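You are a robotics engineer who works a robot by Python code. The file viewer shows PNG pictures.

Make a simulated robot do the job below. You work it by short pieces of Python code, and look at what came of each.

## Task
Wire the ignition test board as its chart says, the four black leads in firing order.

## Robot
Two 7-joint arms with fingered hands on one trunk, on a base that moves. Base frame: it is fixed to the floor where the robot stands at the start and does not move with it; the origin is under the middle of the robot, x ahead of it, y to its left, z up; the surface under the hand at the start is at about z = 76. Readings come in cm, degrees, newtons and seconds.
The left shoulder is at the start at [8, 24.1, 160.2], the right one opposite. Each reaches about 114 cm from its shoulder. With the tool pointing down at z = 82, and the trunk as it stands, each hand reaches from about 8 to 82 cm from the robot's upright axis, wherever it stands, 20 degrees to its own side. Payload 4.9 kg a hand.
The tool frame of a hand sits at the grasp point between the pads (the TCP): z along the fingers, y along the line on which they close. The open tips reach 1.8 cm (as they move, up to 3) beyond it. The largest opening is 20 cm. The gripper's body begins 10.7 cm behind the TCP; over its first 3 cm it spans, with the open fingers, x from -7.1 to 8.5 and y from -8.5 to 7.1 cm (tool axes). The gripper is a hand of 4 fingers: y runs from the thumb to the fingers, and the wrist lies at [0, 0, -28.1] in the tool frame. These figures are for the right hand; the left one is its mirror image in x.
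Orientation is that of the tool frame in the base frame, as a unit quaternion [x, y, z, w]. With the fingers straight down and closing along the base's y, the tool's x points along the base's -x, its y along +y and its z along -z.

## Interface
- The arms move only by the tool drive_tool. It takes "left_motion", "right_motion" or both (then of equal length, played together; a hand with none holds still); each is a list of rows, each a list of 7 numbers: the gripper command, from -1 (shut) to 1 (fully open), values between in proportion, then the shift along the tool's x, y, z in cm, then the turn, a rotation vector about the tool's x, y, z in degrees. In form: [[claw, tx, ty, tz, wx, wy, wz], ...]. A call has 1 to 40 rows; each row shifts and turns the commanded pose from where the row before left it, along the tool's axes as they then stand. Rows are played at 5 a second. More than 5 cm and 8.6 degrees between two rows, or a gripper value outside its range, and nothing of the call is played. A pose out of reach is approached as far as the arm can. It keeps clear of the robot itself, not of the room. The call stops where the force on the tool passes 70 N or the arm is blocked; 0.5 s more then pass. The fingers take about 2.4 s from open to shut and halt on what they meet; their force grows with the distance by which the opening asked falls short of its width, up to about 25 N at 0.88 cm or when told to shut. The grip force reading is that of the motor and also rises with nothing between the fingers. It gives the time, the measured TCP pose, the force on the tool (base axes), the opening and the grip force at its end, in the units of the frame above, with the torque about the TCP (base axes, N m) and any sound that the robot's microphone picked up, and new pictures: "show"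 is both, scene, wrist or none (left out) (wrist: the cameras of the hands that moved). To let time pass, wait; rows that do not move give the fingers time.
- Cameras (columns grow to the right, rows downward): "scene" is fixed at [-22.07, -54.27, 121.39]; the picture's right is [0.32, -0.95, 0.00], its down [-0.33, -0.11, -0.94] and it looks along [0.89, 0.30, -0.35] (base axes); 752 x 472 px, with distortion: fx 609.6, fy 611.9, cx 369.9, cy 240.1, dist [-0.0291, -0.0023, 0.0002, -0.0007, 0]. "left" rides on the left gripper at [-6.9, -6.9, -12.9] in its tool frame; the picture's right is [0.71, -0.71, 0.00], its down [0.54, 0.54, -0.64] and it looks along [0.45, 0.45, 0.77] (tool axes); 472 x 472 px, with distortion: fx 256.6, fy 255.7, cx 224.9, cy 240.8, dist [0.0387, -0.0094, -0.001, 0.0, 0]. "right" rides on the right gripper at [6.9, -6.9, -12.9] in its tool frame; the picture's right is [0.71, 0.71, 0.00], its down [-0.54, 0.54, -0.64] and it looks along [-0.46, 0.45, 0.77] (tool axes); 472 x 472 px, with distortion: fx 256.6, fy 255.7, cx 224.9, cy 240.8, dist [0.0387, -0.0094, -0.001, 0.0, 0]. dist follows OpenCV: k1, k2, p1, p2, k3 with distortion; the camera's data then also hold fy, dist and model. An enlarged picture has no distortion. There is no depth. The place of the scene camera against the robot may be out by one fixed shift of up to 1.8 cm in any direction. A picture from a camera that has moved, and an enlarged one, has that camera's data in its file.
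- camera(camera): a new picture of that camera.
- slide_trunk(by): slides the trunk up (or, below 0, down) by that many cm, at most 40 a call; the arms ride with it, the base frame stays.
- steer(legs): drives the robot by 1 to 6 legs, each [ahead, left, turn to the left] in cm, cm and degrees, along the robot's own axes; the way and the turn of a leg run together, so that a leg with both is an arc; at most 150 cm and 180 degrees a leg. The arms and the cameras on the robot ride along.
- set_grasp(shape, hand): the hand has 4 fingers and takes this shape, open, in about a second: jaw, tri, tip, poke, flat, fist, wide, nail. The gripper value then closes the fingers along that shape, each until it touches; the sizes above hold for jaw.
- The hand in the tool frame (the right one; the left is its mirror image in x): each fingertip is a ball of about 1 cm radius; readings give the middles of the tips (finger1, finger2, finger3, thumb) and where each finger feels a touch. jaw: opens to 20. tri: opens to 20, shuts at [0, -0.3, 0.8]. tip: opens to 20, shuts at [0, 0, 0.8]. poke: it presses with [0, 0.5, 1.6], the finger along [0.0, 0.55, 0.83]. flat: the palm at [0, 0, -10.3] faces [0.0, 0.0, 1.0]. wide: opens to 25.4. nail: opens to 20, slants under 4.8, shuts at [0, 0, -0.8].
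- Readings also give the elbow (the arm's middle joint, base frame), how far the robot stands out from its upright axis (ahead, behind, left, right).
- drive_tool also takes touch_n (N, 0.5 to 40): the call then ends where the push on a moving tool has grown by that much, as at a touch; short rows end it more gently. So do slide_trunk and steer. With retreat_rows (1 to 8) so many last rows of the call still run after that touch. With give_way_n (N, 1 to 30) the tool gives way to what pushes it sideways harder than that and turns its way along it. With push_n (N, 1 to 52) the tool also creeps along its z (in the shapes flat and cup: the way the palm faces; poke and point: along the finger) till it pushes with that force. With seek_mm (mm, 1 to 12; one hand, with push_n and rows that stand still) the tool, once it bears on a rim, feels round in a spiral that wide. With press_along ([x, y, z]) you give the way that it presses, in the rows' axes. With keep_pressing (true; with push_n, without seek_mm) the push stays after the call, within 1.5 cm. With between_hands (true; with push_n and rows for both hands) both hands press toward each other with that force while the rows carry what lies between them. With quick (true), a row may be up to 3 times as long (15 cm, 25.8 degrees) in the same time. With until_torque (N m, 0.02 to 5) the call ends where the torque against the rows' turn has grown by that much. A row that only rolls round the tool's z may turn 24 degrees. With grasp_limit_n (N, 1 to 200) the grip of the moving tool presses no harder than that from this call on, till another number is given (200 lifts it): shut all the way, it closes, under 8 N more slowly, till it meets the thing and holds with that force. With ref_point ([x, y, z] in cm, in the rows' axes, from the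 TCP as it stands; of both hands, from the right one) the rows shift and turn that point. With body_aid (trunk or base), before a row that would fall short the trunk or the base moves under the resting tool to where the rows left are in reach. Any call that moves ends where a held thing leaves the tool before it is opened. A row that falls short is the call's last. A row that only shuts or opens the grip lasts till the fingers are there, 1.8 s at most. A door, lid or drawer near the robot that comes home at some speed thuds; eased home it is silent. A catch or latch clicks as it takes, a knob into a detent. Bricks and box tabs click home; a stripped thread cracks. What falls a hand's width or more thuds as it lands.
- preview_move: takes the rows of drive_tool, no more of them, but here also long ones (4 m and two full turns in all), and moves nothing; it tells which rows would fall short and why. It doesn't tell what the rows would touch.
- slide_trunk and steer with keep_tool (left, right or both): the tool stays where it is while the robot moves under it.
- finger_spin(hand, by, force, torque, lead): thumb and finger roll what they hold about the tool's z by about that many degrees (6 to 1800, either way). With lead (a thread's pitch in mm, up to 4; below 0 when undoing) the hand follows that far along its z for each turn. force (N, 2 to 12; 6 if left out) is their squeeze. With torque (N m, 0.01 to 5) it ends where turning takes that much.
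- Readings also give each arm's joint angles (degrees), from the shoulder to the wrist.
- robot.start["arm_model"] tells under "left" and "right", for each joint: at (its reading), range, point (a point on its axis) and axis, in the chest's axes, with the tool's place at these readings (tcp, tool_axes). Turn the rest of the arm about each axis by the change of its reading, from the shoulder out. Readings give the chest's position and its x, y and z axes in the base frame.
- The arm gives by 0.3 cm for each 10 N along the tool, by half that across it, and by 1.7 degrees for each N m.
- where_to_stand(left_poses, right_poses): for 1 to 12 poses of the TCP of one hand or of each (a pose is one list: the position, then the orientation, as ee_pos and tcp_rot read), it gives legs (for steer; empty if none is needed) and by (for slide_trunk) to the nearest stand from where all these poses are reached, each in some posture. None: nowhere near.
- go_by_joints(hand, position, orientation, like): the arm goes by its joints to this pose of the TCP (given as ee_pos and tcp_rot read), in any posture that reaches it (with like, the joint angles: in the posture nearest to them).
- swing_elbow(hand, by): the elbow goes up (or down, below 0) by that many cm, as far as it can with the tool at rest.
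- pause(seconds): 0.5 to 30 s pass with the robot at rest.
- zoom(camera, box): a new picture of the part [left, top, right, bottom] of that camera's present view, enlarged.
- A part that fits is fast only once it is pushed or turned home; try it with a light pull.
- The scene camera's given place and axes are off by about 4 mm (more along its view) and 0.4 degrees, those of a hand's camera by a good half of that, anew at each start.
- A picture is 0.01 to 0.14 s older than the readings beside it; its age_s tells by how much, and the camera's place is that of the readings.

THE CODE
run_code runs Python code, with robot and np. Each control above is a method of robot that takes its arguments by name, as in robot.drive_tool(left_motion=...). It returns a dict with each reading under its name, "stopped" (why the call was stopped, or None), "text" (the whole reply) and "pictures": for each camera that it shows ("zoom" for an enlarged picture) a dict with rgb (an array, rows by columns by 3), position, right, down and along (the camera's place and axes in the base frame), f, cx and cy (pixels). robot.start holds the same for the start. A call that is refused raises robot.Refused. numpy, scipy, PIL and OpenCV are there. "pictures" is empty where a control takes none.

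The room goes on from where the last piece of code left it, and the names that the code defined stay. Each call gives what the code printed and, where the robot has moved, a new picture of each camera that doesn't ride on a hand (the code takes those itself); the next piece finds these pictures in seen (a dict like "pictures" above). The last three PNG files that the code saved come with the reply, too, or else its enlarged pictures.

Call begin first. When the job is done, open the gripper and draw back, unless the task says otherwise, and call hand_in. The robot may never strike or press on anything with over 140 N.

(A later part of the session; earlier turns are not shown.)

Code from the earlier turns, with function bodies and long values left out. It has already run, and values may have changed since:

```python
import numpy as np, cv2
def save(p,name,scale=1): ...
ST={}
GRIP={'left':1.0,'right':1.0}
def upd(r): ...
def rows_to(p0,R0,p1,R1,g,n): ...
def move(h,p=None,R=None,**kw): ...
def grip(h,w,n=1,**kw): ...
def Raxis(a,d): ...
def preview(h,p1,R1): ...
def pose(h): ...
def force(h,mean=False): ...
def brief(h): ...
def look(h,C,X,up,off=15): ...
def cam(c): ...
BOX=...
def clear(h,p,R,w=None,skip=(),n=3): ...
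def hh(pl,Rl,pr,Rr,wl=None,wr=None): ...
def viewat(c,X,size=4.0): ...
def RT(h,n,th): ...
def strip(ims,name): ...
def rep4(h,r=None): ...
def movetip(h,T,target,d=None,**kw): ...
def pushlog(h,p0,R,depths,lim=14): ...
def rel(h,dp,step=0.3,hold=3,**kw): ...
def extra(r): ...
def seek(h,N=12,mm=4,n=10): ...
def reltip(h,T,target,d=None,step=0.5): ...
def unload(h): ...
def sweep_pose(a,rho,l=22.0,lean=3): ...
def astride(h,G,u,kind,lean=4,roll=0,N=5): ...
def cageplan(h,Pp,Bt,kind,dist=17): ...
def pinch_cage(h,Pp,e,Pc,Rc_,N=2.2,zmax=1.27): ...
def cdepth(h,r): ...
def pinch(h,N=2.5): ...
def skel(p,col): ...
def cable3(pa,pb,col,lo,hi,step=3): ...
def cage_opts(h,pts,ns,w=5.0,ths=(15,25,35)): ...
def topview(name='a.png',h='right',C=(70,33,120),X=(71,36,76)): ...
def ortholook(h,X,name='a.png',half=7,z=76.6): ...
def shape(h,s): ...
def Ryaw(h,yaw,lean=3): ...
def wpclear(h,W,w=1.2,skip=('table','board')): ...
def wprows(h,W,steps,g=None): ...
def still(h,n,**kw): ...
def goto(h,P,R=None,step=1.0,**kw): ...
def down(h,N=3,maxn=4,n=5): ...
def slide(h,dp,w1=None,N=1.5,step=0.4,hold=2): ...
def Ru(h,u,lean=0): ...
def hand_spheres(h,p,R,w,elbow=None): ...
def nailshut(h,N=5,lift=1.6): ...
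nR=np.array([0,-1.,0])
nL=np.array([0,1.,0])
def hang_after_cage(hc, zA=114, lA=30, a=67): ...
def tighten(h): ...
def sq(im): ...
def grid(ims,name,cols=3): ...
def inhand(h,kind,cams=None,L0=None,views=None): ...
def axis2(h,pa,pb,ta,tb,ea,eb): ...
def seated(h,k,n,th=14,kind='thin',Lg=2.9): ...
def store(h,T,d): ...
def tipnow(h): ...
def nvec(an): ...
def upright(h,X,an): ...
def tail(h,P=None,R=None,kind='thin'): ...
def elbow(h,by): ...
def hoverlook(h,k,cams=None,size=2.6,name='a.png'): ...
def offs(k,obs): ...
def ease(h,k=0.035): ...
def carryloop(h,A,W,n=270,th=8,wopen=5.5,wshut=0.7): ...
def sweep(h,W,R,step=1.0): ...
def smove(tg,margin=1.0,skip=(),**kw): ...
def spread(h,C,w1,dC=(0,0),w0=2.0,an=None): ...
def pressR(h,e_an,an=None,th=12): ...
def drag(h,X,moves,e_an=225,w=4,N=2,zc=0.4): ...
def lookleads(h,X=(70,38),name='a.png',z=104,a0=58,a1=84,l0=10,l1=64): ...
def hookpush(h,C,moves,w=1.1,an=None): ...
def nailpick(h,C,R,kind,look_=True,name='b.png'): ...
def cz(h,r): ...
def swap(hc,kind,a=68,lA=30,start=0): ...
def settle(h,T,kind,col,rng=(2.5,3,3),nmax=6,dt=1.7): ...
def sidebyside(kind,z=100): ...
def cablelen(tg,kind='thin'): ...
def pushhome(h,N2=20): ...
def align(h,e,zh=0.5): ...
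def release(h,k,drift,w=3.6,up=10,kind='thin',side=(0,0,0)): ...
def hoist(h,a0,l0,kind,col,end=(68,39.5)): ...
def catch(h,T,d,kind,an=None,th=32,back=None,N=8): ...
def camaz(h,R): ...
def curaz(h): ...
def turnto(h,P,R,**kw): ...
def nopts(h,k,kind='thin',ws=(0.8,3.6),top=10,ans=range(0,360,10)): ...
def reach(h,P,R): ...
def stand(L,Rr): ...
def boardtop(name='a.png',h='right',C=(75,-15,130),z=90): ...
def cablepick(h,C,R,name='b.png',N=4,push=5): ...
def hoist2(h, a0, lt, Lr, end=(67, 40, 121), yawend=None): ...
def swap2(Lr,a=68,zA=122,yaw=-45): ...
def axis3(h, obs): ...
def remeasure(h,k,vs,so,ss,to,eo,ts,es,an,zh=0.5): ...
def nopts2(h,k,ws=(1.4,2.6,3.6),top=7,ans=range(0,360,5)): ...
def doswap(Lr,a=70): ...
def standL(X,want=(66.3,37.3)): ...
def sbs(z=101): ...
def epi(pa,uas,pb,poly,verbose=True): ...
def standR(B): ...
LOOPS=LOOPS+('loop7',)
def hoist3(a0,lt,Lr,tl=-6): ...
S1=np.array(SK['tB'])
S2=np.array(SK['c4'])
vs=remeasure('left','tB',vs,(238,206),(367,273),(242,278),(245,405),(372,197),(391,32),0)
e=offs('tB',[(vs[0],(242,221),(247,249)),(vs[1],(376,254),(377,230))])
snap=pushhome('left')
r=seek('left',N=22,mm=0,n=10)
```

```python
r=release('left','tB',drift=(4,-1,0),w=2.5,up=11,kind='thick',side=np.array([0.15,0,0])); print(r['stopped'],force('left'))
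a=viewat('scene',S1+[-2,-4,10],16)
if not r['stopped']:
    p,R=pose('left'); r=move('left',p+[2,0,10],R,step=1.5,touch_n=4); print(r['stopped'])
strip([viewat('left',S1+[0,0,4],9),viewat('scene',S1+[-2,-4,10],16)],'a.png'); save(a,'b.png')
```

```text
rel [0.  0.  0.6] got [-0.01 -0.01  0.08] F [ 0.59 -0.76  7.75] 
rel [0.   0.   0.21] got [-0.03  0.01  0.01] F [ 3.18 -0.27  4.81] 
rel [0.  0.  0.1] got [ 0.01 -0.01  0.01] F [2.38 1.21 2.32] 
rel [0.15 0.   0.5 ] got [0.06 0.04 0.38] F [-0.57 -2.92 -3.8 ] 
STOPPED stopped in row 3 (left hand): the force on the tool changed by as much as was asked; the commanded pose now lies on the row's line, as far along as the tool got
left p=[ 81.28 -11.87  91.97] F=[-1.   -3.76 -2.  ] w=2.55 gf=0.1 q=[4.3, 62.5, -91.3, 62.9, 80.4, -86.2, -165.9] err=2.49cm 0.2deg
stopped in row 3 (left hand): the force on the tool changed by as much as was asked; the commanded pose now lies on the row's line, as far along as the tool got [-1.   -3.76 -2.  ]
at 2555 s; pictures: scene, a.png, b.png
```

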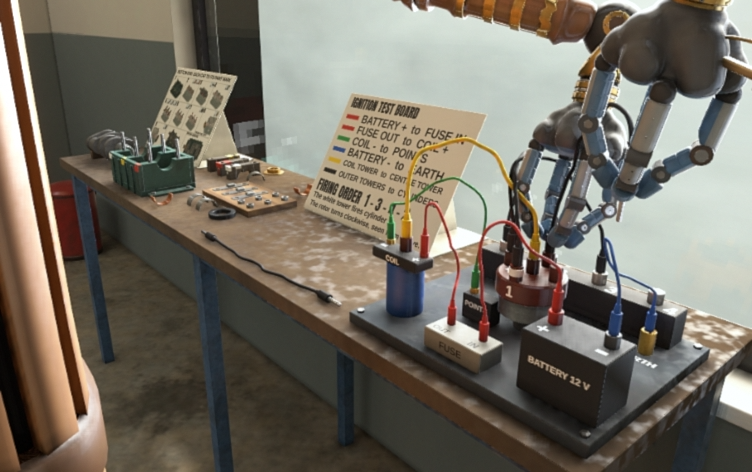

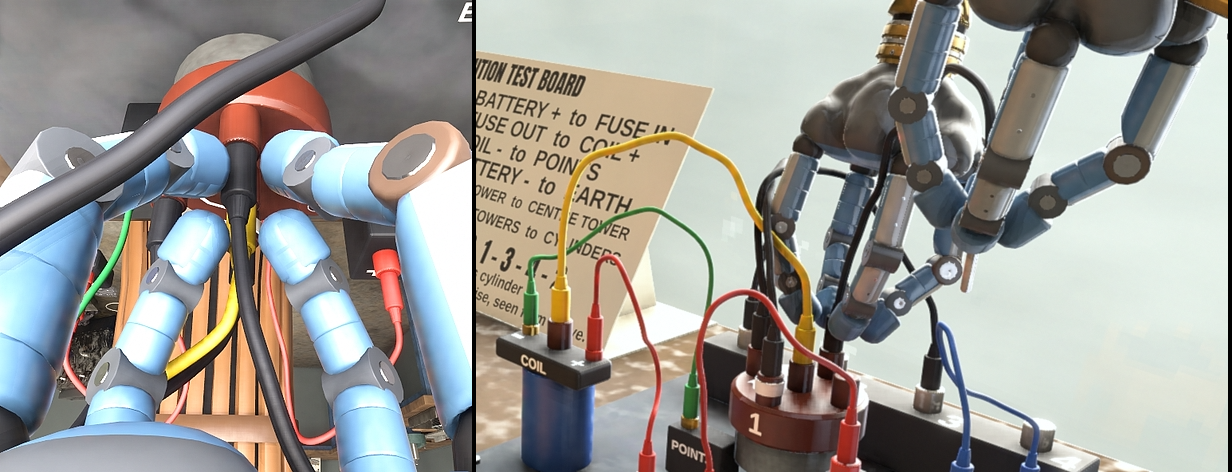

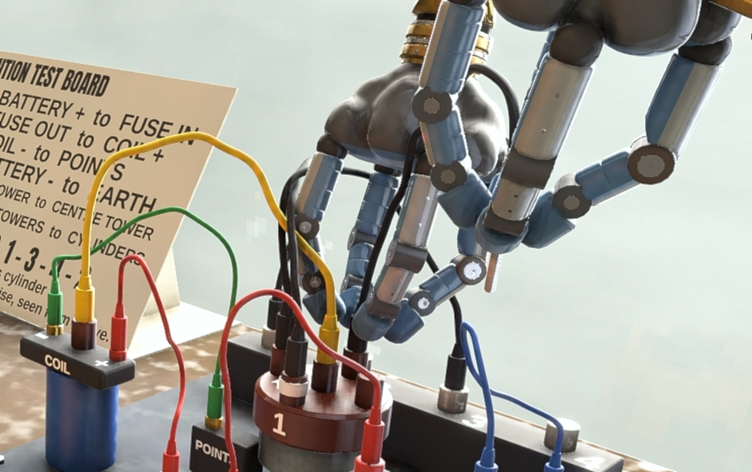

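```python
r=still('left',3); rep4('left',r); p,R=pose('left'); print(force('left',True), ST['left_moment'])
t=r.get('left_touch')
if t:
    for x in t: print(None if x is None else p+R@np.array(x))
for f in ST['left_fingertips']: print('tip',p+R@np.array(f))
print(clear('left',p,R,2.5,skip=LOOPS,n=4))
strip([viewat('left',[80,-9,92],4),viewat('scene',[79,-9,94],6),cam('left')],'a.png')
```

```text
left p=[ 81.39 -11.76  91.96] F=[-1.46 -2.99 -3.4 ] w=2.44 gf=0.1 [[-2.36, 0.0, 0.94], [0.08, 2.17, 0.97], [2.22, 0.06, 0.75], [0.04, -2.32, 0.84]] None
[-1.31 -3.63 -3.18] [0.1, -0.04, -0.03]
tip [ 82.71 -10.07  90.59]
tip [ 79.59 -10.26  91.54]
tip [ 79.62 -13.27  91.7 ]
tip [ 82.67 -13.41  90.64]
[(0.23, 'plug_tB'), (0.92, 'plug_tC'), (1.2, 'plug_tL'), (1.39, 'tB')]
at 2556 s; pictures: scene, a.png
```

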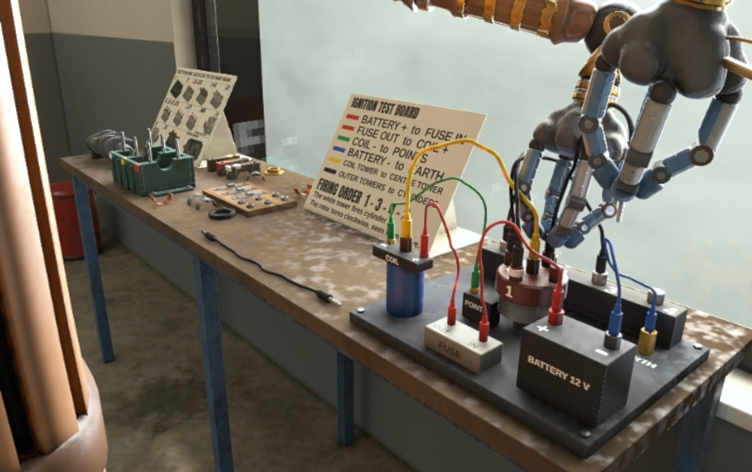

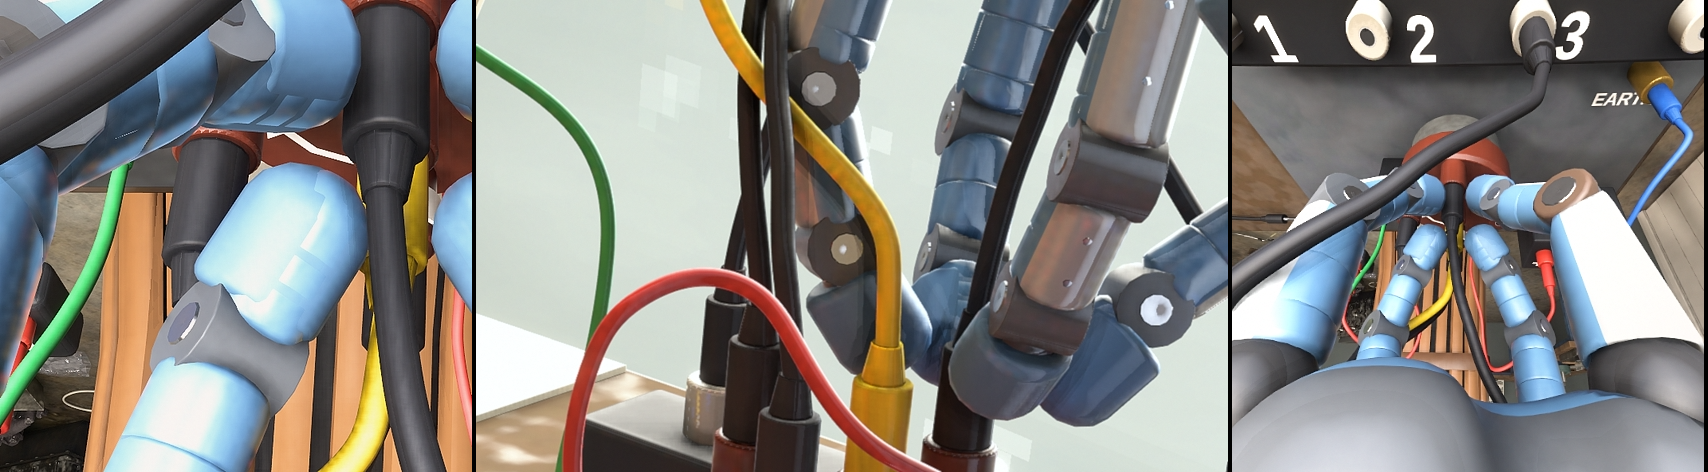

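```python
def lean(h,C,az,deg,dp=(0,0,0),n=4,**kw):
    p,R=pose(h); ax=np.cross([0,0,1],nvec(az)); Q=Raxis(ax,deg); C=np.array(C,float)
    P=C+Q@(p-C)+dp; R2=Q@R
    print('clear',clear(h,P,R2,(GRIP[h]+1)*10,skip=LOOPS,n=3),hh(*((P,R2)+pose('right') if h=='left' else pose('left')+(P,R2))))
    rows=rows_to(p,R,P,R2,GRIP[h],n)+[[GRIP[h],0,0,0,0,0,0]]*3
    r=upd(robot.drive_tool(**{h+'_motion':rows},**kw)); print(r['stopped'],force(h),pose(h)[0]); return r
print(Raxis(np.cross([0,0,1],nvec(250)),10)@[0,0,1])
r=lean('left',[81.15,-11.6,91],250,9,dp=(0,0.1,0),n=6)
strip([cam('left'),viewat('scene',S1+[-1,0,7],11)],'a.png')
```

```text
[-0.06 -0.16  0.98]
clear [(0.26, 'plug_tB'), (0.88, 'plug_tC'), (1.3, 'plug_tL')] 8.454634611176091
None [ 0.04 -2.2  -2.3 ] [ 81.41 -11.67  91.86]
at 2558 s; pictures: scene, a.png
```

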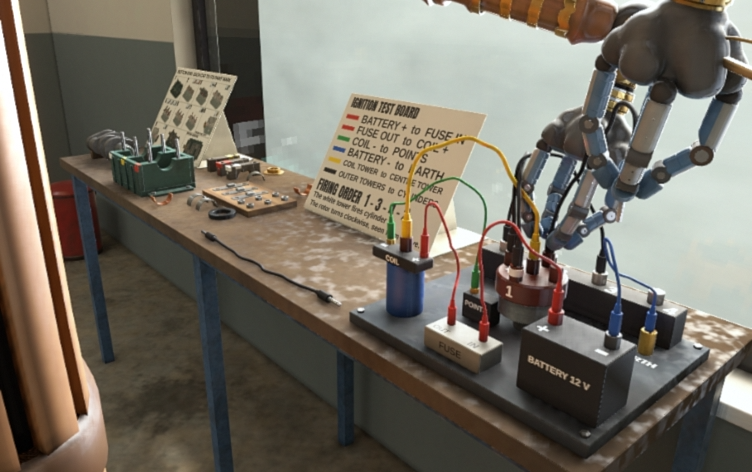

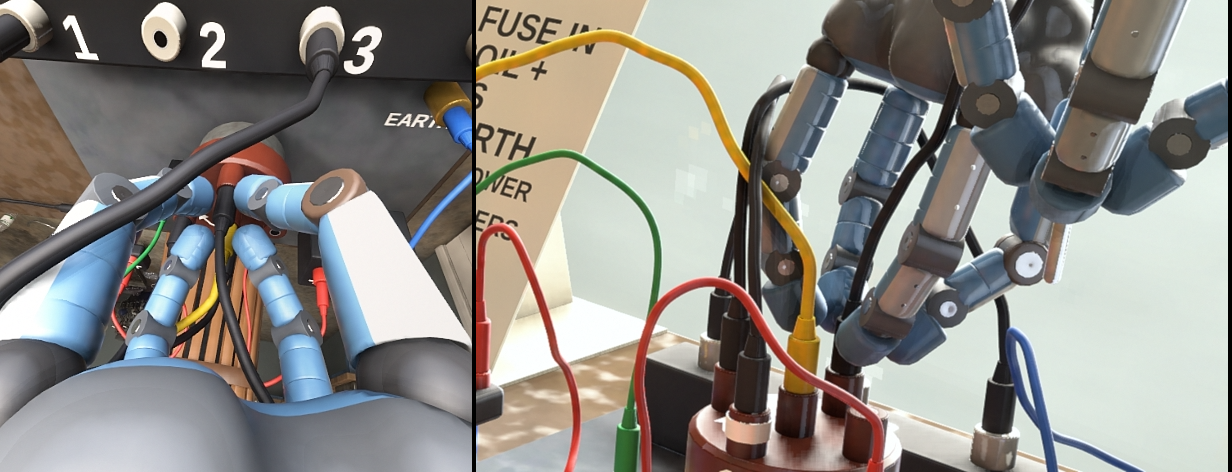

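```python
r=lean('left',[81.15,-11.6,91],240,6,dp=(0,0,0.2),n=5)
for i in range(4):
    r=rel('left',[0,-0.15,0.6],step=0.3,hold=3)
    if np.linalg.norm(force('left',True))>5.5: break
strip([cam('left'),viewat('scene',S1+[-1,0,7],11)],'a.png')
```

```text
clear [(0.27, 'plug_tB'), (0.91, 'plug_tC'), (1.35, 'tB')] 7.518092129291307
None [ 1.53 -1.76 -3.7 ] [ 81.33 -11.67  92.14]
rel [ 0.   -0.15  0.6 ] got [ 0.04 -0.3   0.51] F [-0.33 -1.33 -3.69] 
rel [ 0.   -0.15  0.6 ] got [-0.05  0.01  0.68] F [ 0.   -1.35 -4.  ] 
rel [ 0.   -0.15  0.6 ] got [ 0.   -0.23  0.57] F [-0.3  -0.97 -2.76] 
rel [ 0.   -0.15  0.6 ] got [-0.11 -0.13  0.7 ] F [ 0.09 -0.39 -2.69]
at 2567 s; pictures: scene, a.png
```

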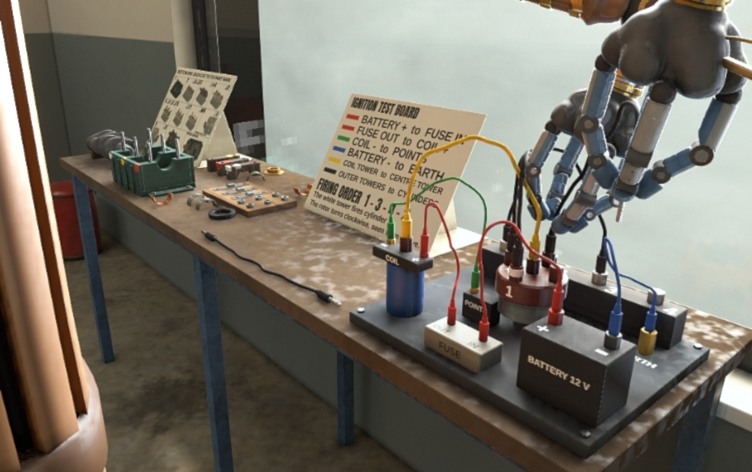

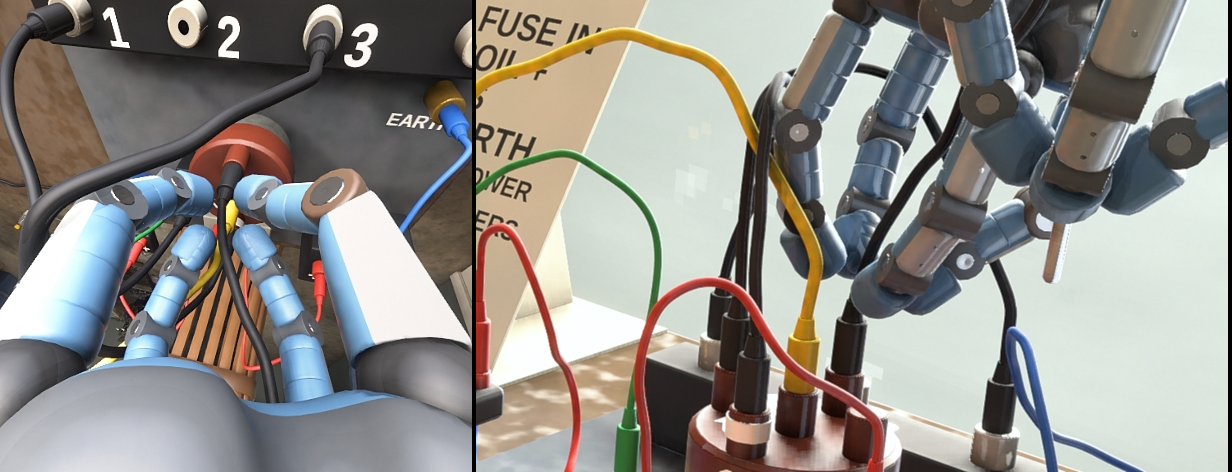

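```python
for i in range(7):
    r=rel('left',[0.45,-0.1,1.2],step=0.6,hold=3)
    if np.linalg.norm(force('left',True))>5.5: break
print(hh(*(pose('left')+pose('right'))),force('right'))
strip([cam('left'),viewat('scene',S1+[-1,0,9],13)],'a.png')
```

```text
rel [ 0.45 -0.1   1.2 ] got [0.41 0.04 1.24] F [-0.01 -0.74 -1.81] 
rel [ 0.45 -0.1   1.2 ] got [ 0.45 -0.11  1.12] F [-0.57 -1.53 -2.79] 
rel [ 0.45 -0.1   1.2 ] got [ 0.6  -0.1   1.16] F [ 0.11 -0.39  0.1 ] 
rel [ 0.45 -0.1   1.2 ] got [ 0.41 -0.2   1.06] F [0.38 0.29 0.09] 
rel [ 0.45 -0.1   1.2 ] got [ 0.43 -0.34  1.53] F [-0.09 -0.05  0.23] 
rel [ 0.45 -0.1   1.2 ] got [0.71 0.15 1.24] F [-0.01 -0.14 -0.16] 
rel [ 0.45 -0.1   1.2 ] got [ 0.15 -0.15  1.03] F [ 0.01 -0.02 -0.23] 
7.7616410062721775 [-0.46  0.19  0.2 ]
at 2579 s; pictures: scene, a.png
```

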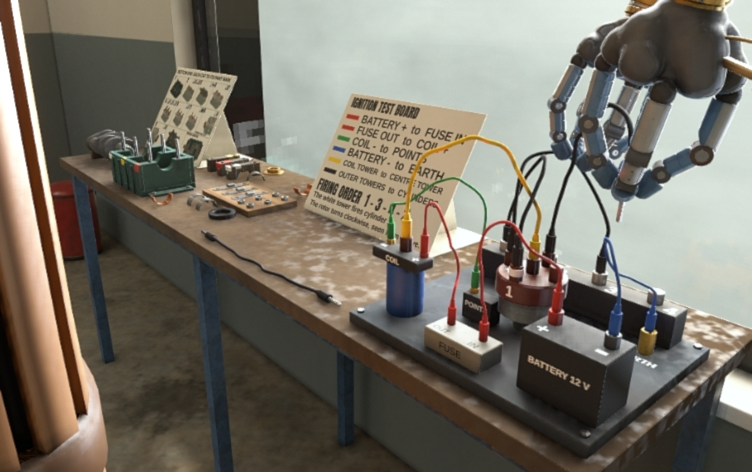

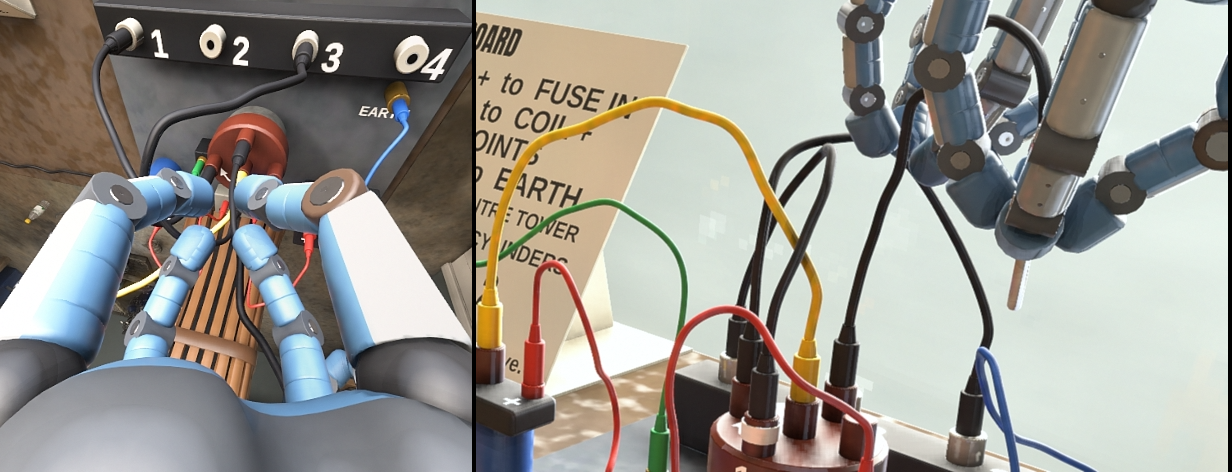

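```python
p,R=pose('left'); r=move('left',p+[1,2,10],R,step=1.5,touch_n=4); print(r['stopped'])
smove({'left':([80,10,117],RT('left',nvec(50),10))},step=2.5,verbose=False,skip=LOOPS)
for an in(280,300,320):
    P,R=upright('right',S2-[0,0,2.9],an); print(an,clear('right',P,R,3.6,skip=('c4',),n=4),reach('right',P,R))
r=smove({'right':upright('right',[80,-27,102],275)},step=1.5,verbose=False,skip=LOOPS)
r=smove({'right':upright('right',S2+[0.5,-0.5,15],295)},step=1.5,verbose=False,skip=LOOPS)
print(preview('right',*upright('right',S2-[0,0,3.3],295))['text'][:200])
r=smove({'right':upright('right',S2+[0.5,0,6],295)},step=1.5,verbose=False,skip=LOOPS)
r=smove({'right':upright('right',S2+[0,0,1.3],295)},step=0.7,verbose=False,skip=LOOPS+('c4',),margin=0.2,touch_n=4,hold=2); print(r['stopped'],force('right')); print(brief('right'))
vs=hoverlook('right','c4',cams=('right','scene'))
```

```text
left p=[ 85.5  -10.98 113.16] F=[-0.75 -0.11 -0.5 ] w=2.58 gf=0.1 q=[1.3, 81.0, -91.2, 69.1, 87.6, -102.9, -154.6] err=0.23cm 0.0deg
None
280 [(-1.12, 'loop4'), (1.52, 'block'), (1.95, 'plug_earth'), (3.79, 'loop7')] ([], -10.0)
300 [(-1.92, 'loop4'), (1.6, 'block'), (1.99, 'loop7'), (2.51, 'plug_earth')] ([[7.5, 0.0, 0.0]], 0.0)
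320 [(-1.75, 'loop4'), (0.83, 'loop7'), (1.6, 'block'), (1.97, 'plug_earth')] ([[7.5, 0.0, 0.0]], -10.0)
every row is in reach
right fingertips at the last pose, as now bent (base frame): [[62.0, -67.8, 85.9], [62.2, -65.9, 86.4], [64.1, -66.3, 86.3], [64.0, -68.0, 85.8]]
None [ 0.33 -0.74  0.  ]
right p=[ 88.95 -24.62  91.14] F=[ 0.33 -0.74  0.  ] w=1.3 gf=25.1 q=[45.4, 64.8, -100.9, 77.1, 82.1, -73.7, -126.0]
right hole score 202.5 uv [229.67 208.15] at [ 88.75 -24.35  84.86] tip-hole [ 0.02 -0.04  1.14] tip uv [232.19 264.91]
scene hole score 10.3 uv [334.42 275.87] at [ 88.21 -24.15  84.86] tip-hole [ 0.56 -0.24  1.14] tip uv [381.08 201.6 ]
at 2595 s; pictures: scene, a.png
```

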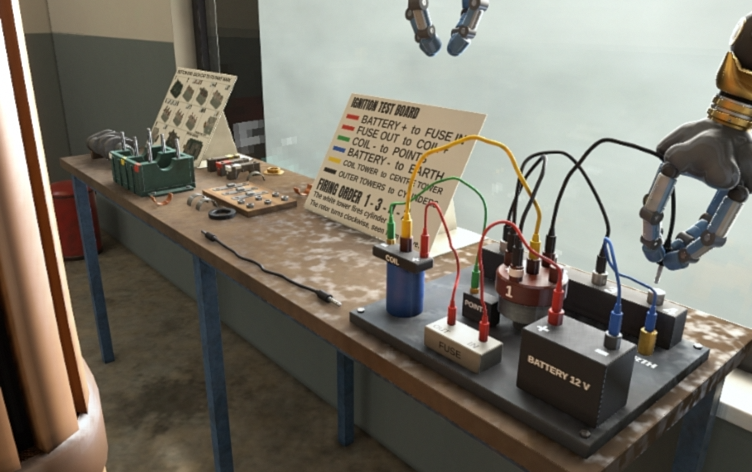

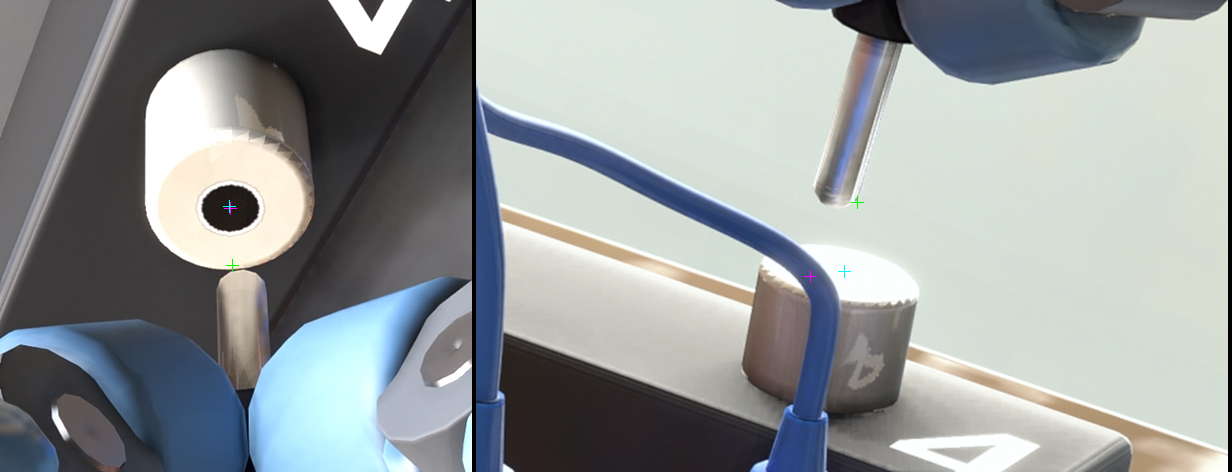

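```python
vs=remeasure('right','c4',vs,(230,208),(363,274),(241,278),(244,385),(358,200),(403,42),295,zh=0.6)
```

```text
right tip [ 88.52 -24.19  86.02] [0.05 0.05] d [-0.05  0.07 -1.  ] tip-gc [-0.26  0.41 -4.32]
tip-socket [-0.17  0.16  1.17]
right TIP [ 0.55 -0.49  5.1 ] AX [ 0.11 -0.13  0.98]
tilt 4.678085147226756
rel [ 0.04 -0.   -0.22] got [ 0.1   0.04 -0.18] F [ 0.01 -0.23 -0.19] 
right hole score 163.4 uv [226.32 215.5 ] at [ 88.85 -24.33  84.86] tip-hole [-0.09  0.02  0.64] tip uv [232.99 249.95]
scene hole score 11.0 uv [340.3  253.63] at [ 88.31 -24.05  84.86] tip-hole [ 0.45 -0.26  0.64] tip uv [378.92 212.25]
at 2598 s; pictures: scene, a.png
```

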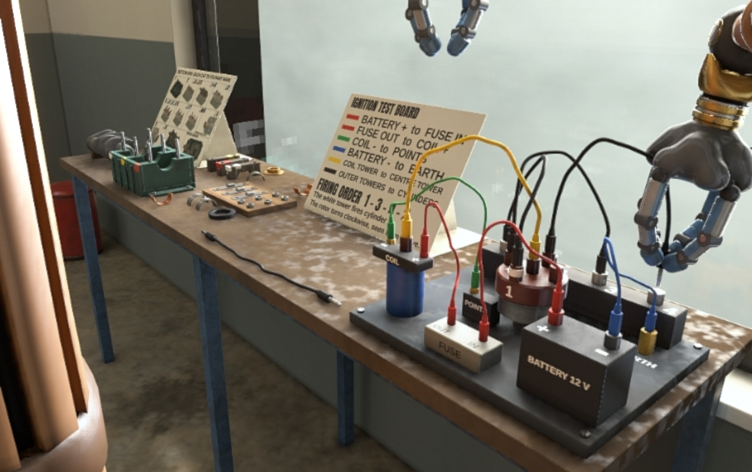

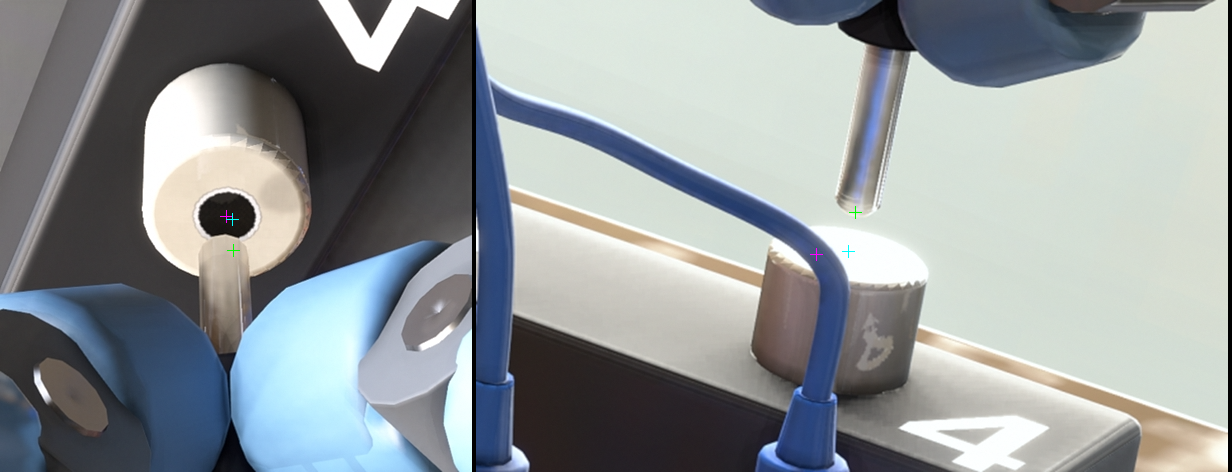

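```python
e=offs('c4',[(vs[0],(226,215),(223,243)),(vs[1],(371,255),(381,208))])
if np.linalg.norm(e[:2])>0.13: align('right',e,0.3)
snap=pushhome('right')
if (snap and force('right')[2]<15) or not snap: r=seek('right',N=20,mm=0,n=8)
strip([viewat('right',S2+[0,0,1],3.5),viewat('scene',S2+[0,0,1.5],4)],'a.png')
```

```text
tip-socket [ 0.07 -0.02  0.73] [0.04 0.04]
seek [ 0.14  0.   -2.47] [-0.4   0.46  0.8 ] 2603.7 ['the right tool went since the first touch: [0.05, -0.02, -0.71]', 'stopped in row 10 (right hand): it sank and bears again, or is held from two sides; the commanded pose is now the measured one']
seek [-0.01 -0.01 -0.5 ] [-4.01 -1.49 15.3 ] 2606.1 []
rel [-0.14 -0.05  0.  ] got [-0.14 -0.08 -0.08] F [ 0.31  0.09 11.68] 
[]
seek [ 0.05 -0.01 -0.7 ] [-0.38  0.24 23.8 ] 2609.3 ['heard: snap']
sank 3.75 snap True tip [ 88.7  -24.45  81.76]
right p=[ 88.97 -24.5   86.9 ] F=[-0.38  0.24 23.8 ] w=1.37 gf=25.5 [[1.51, 0.05, 0.76], [0.02, 1.43, 0.64], [-1.19, -0.04, 0.6], [-0.01, -1.3, 0.64]] [[0.93, -0.05, 0.82], [0.08, 0.76, 0.63], [-0.58, 0.1, 0.64], [0.12, -0.73, 0.73]]
at 2609 s; pictures: scene, a.png
```

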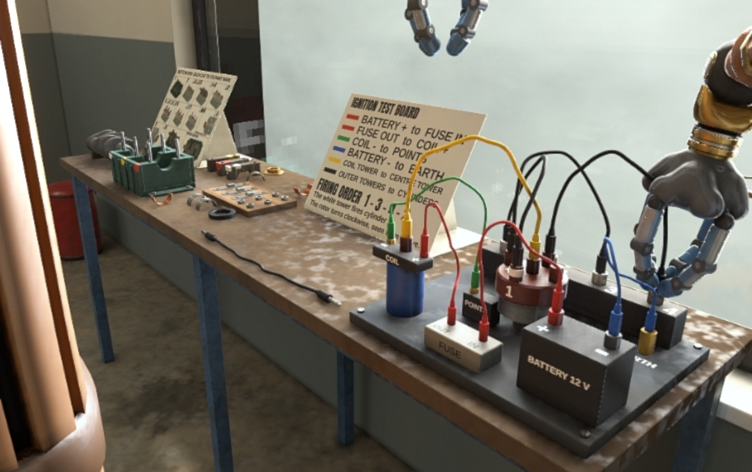

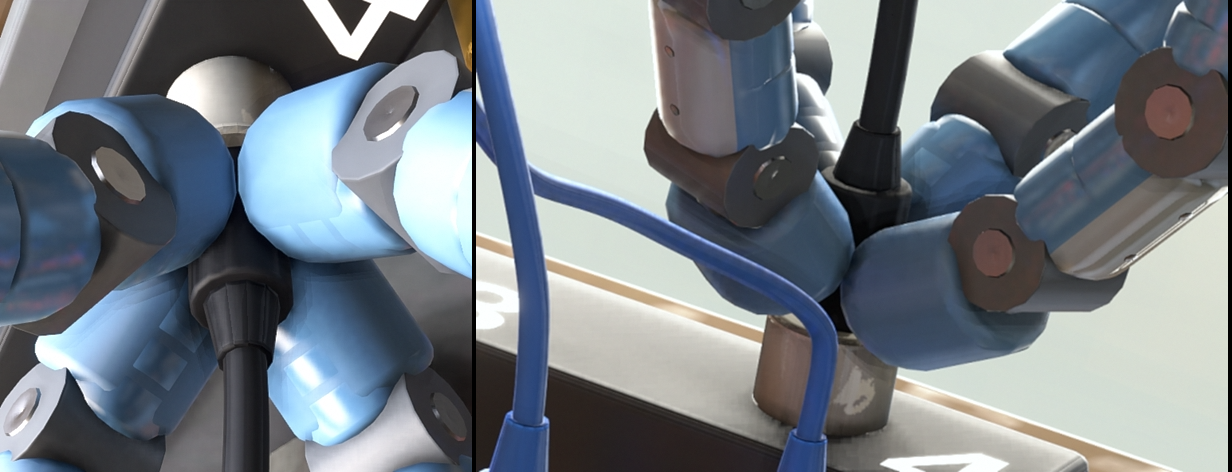

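```python
p,R=pose('right'); print(clear('right',p+[2.5,-6,13],R,3.6,skip=LOOPS,n=2))
r=release('right','c4',drift=(2.5,-6,0),w=3.6,up=13,kind='thick'); print(r['stopped'],force('right'))
a=viewat('right',S2+[0,0,3],6)
if not r['stopped']:
    p,R=pose('right'); smove({'right':(p+[-3,-2,15],R)},step=2.5,verbose=False,skip=LOOPS)
    BOX['loop8']=([78,-25.5,88],[89.5,-10.5,105]); LOOPS=LOOPS+('loop8',)
    grip('left',20,n=1)
    p,R=look('left',(84,22,119),(84,-8,92),[0,1,0]); turnto('left',p,R,hold=2)
    pz=boardtop('a.png',C=(79,-16,131)); ptop=viewat('right',[82,-12,95],15); pleft=viewat('left',[82,-10,95],14); psc=viewat('scene',[82,-12,95],13)
    strip([ptop,pleft,psc],'b.png')
save(a,'c.png')
```

```text
[(11.99, 'window'), (14.08, 'c4')]
rel [0.  0.  0.6] got [-0.02  0.01  0.05] F [0.67 0.57 8.63] 
rel [0.  0.  0.2] got [ 0.07 -0.03  0.03] F [2.35 1.31 3.79] 
rel [0.  0.  0.5] got [-0.21 -0.16  0.14] F [ 0.57 -0.36  0.7 ] 
right p=[ 91.37 -30.67 100.21] F=[-0.77  0.12  0.6 ] w=3.71 gf=0.0 q=[48.5, 71.5, -97.3, 81.1, 82.8, -80.4, -126.1] err=0.09cm 0.0deg
None [-0.77  0.12  0.6 ]
at 2634 s; pictures: scene, a.png, b.png, c.png
```

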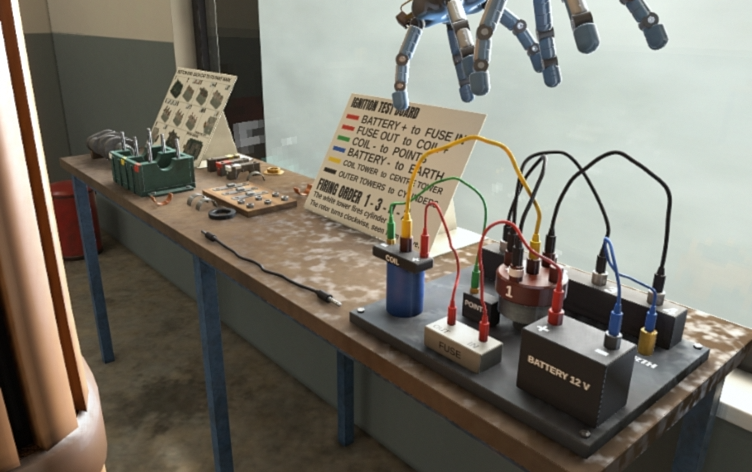

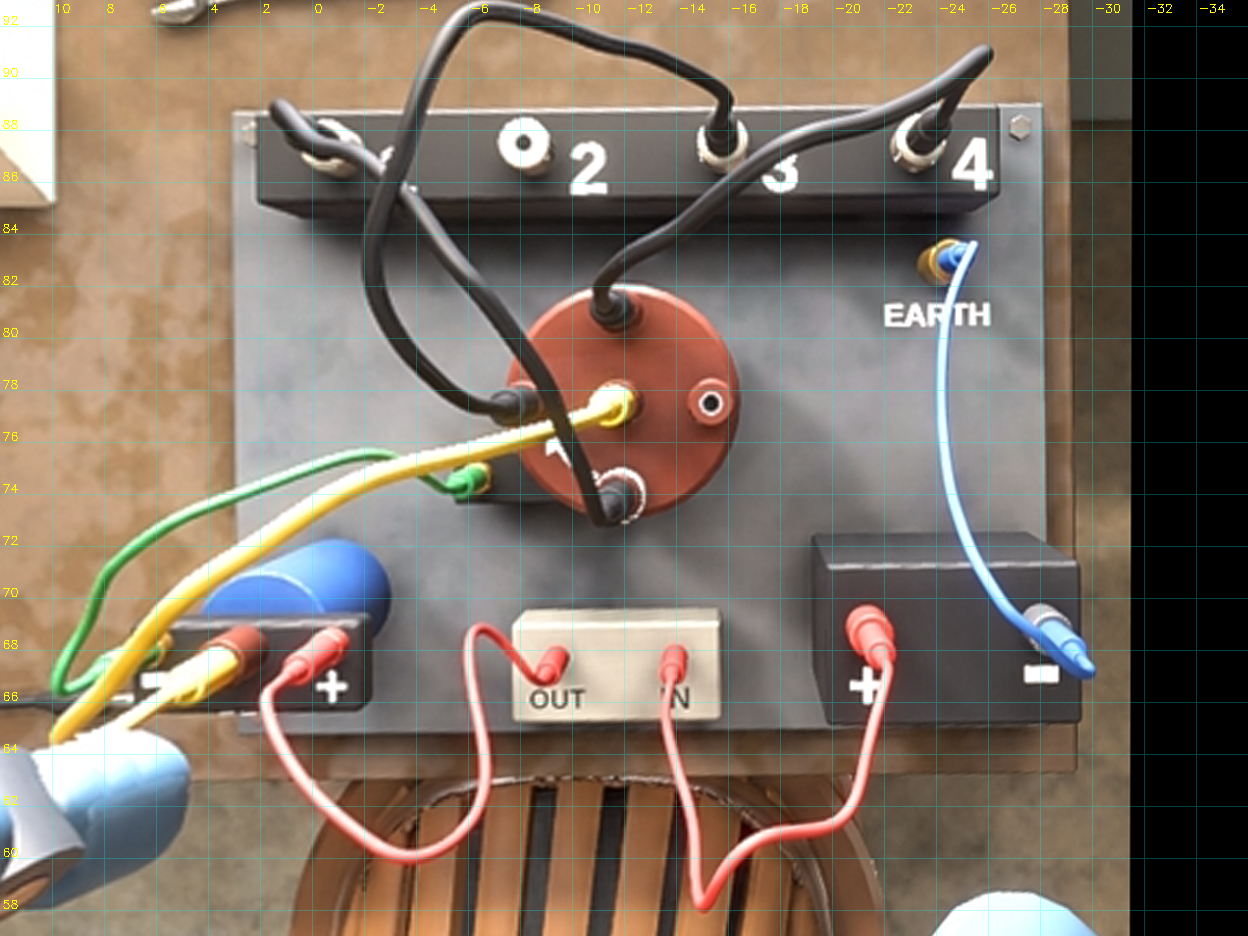

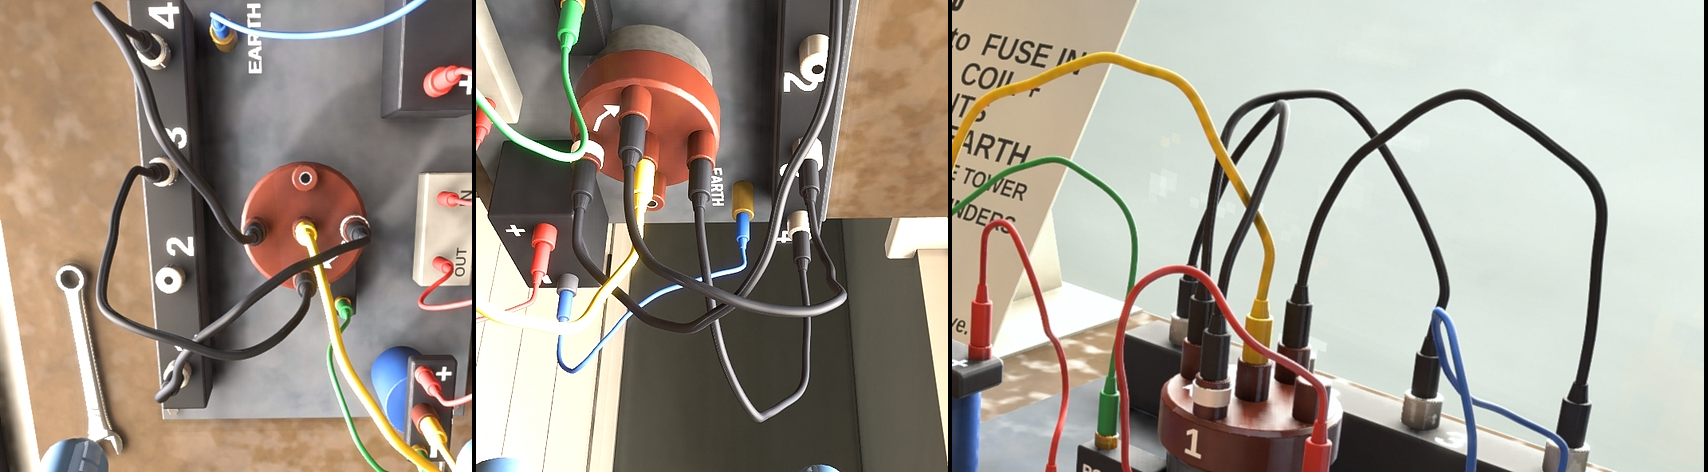

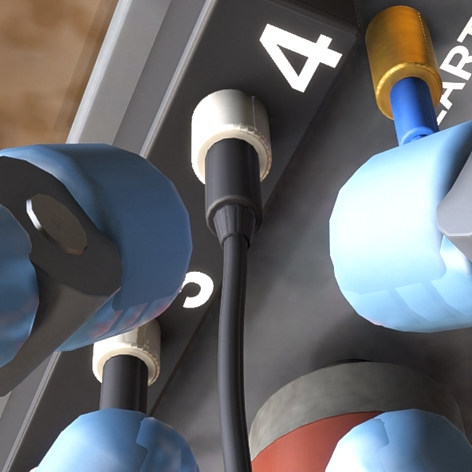

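```python
turnto('right',[68,-34,118],RT('right',nR,14)); grip('right',5.5,n=1)
smove({'left':([70,35,112],RT('left',nL,0))},step=3,verbose=False)
r=upd(robot.slide_trunk(by=5)); print(ST['chest position'])
pL=lookleads('left',(65,42),'b.png',a0=54,a1=72,l0=10,l1=64)
print(reach('left',[60,45.5,76.5],Ryaw('left',14,0)))
```

```text
[15.73, -11.9, 155.78]
([], 0.0)
at 2647 s; pictures: scene, b.png
```

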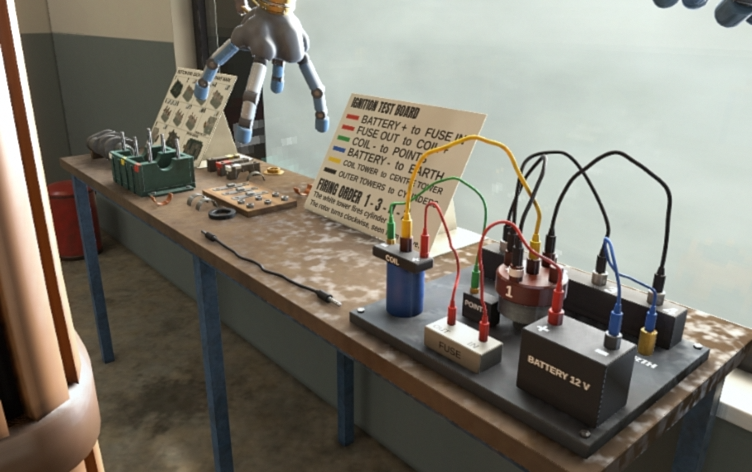

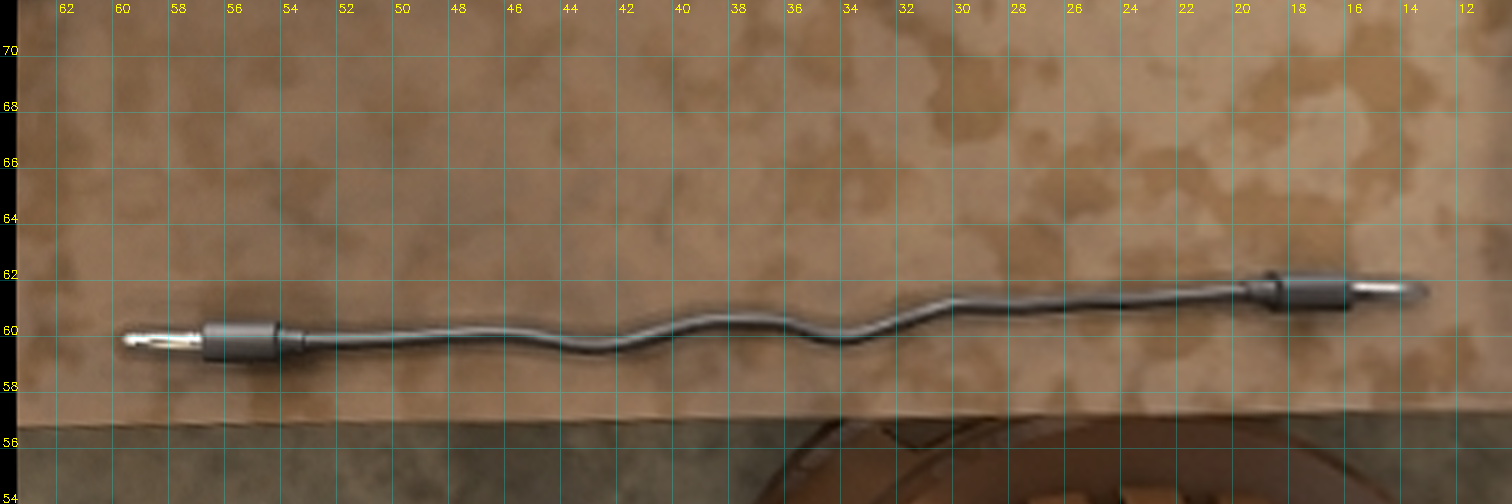

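```python
R=Ryaw('left',-9,0)
smove({'left':([66,44,106],RT('left',nvec(130),0))},step=3,verbose=False)
r=cablepick('left',(59.9,44.5),R); print(cz('left',r))
```

```text
rel [ 0.    0.   -1.47] got [-0.16 -0.25 -1.86] F [ 0.4  -0.46 -0.9 ] 
left p=[59.92 44.37 76.21] F=[ 0.5  -0.05  5.  ] w=1.81 gf=0.1 [[-0.01, 1.78, -0.83], [-0.02, -1.78, -0.81]] [None, [-0.01, 1.8, 0.14], None, [-0.01, -1.8, 0.07]] None
left p=[59.84 44.38 76.3 ] F=[-0.81 -0.02  7.8 ] w=0.0 gf=3.5 [[-14.4, 0.03, -1.06], [-0.02, 0.94, -0.65], [14.4, -0.05, -1.13], [0.0, -0.88, -0.65]] [None, [-0.12, 0.7, 0.16], None, [-0.13, -0.53, 0.16]]
left p=[59.96 44.56 77.55] F=[-0.32 -0.43 -0.8 ] w=0.0 gf=3.9 [[-13.04, 0.02, -0.02], [-0.03, 1.0, -0.6], [12.9, 0.03, -0.1], [0.02, -0.84, -0.62]] None
None
at 2668 s; pictures: scene, b.png
```

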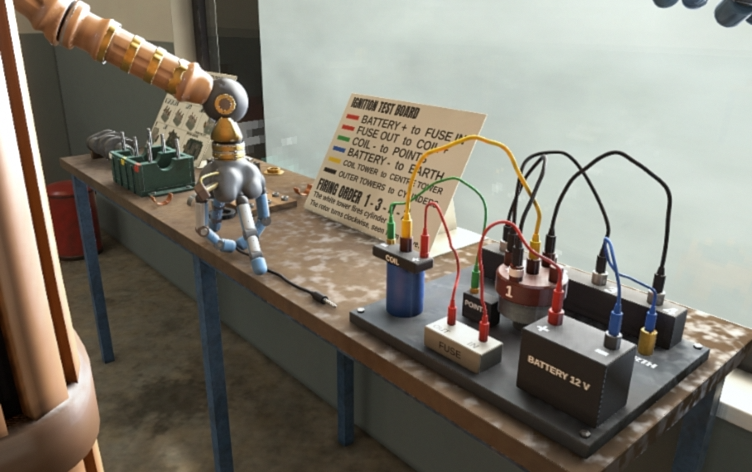

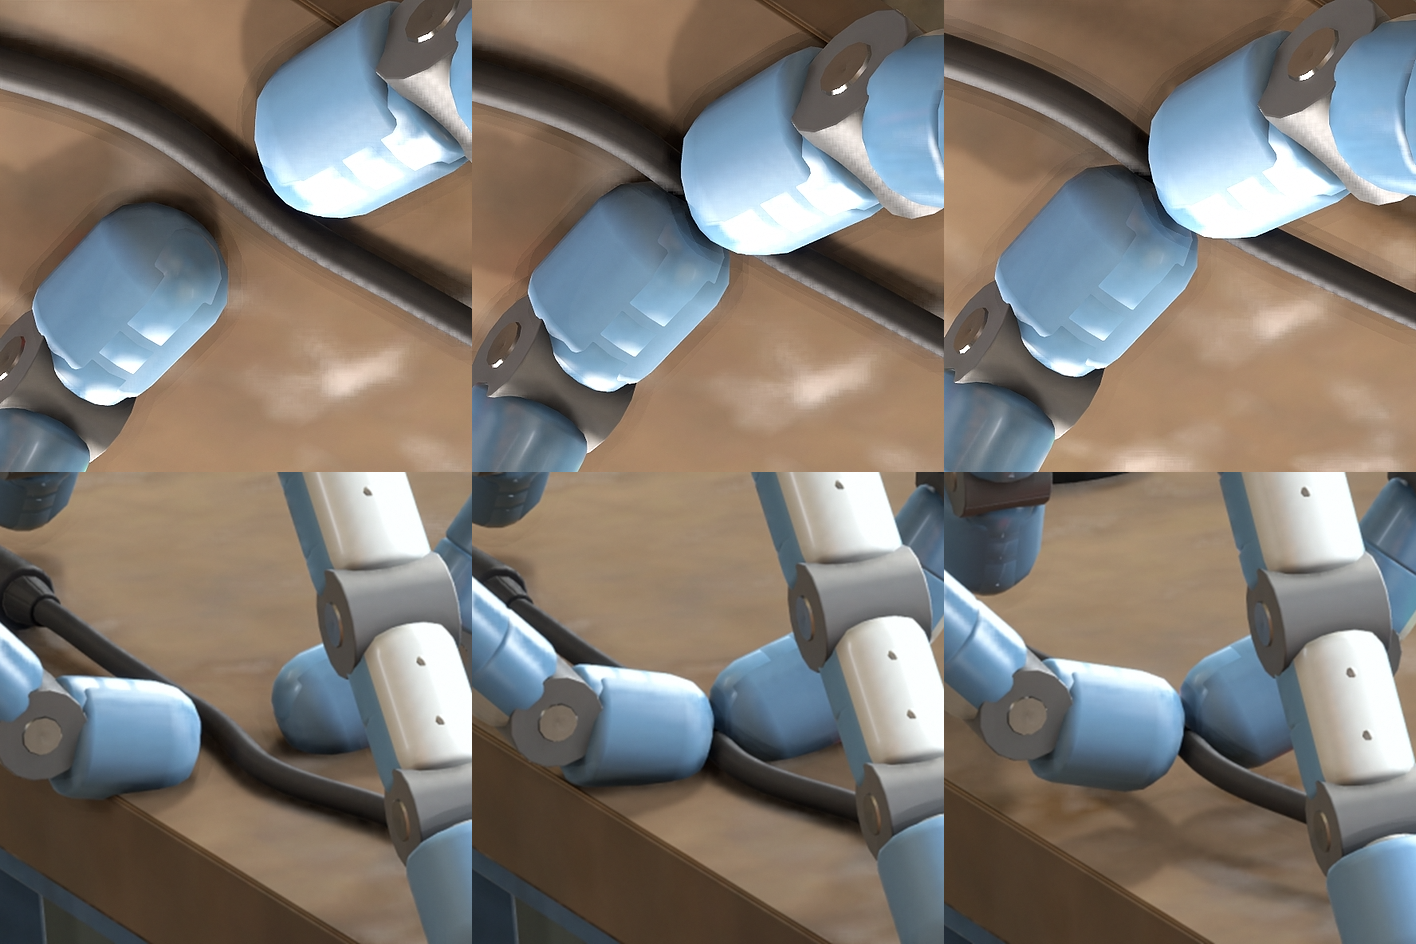

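```python
p,R=pose('left'); r=move('left',p+[2,-0.5,4],R,step=0.8,verbose=False)
p,R=pose('left'); r=move('left',p+[4,-0.5,3],R,step=1.0,verbose=False)
T,d,vs=hoist3(67,20,25.0,tl=-6)
```

```text
(4.0, 'loop3 [ 67.   26.5 100.6] f=0.00')
None None 2679.5
left p=[ 67.17  42.65 121.77] F=[-0.34  0.38 -0.7 ] w=0.0 gf=3.7 [[-13.09, -0.02, -0.08], [-0.03, 1.0, -0.6], [12.64, 0.05, 0.1], [0.02, -0.84, -0.62]] None
expect [67.2 37.4 93.2]
plug [66.9  35.81 91.81] [-0.05 -0.05 -1.  ] 0.66 [0.2, 0.4]
at 2684 s; pictures: scene, b.png
```

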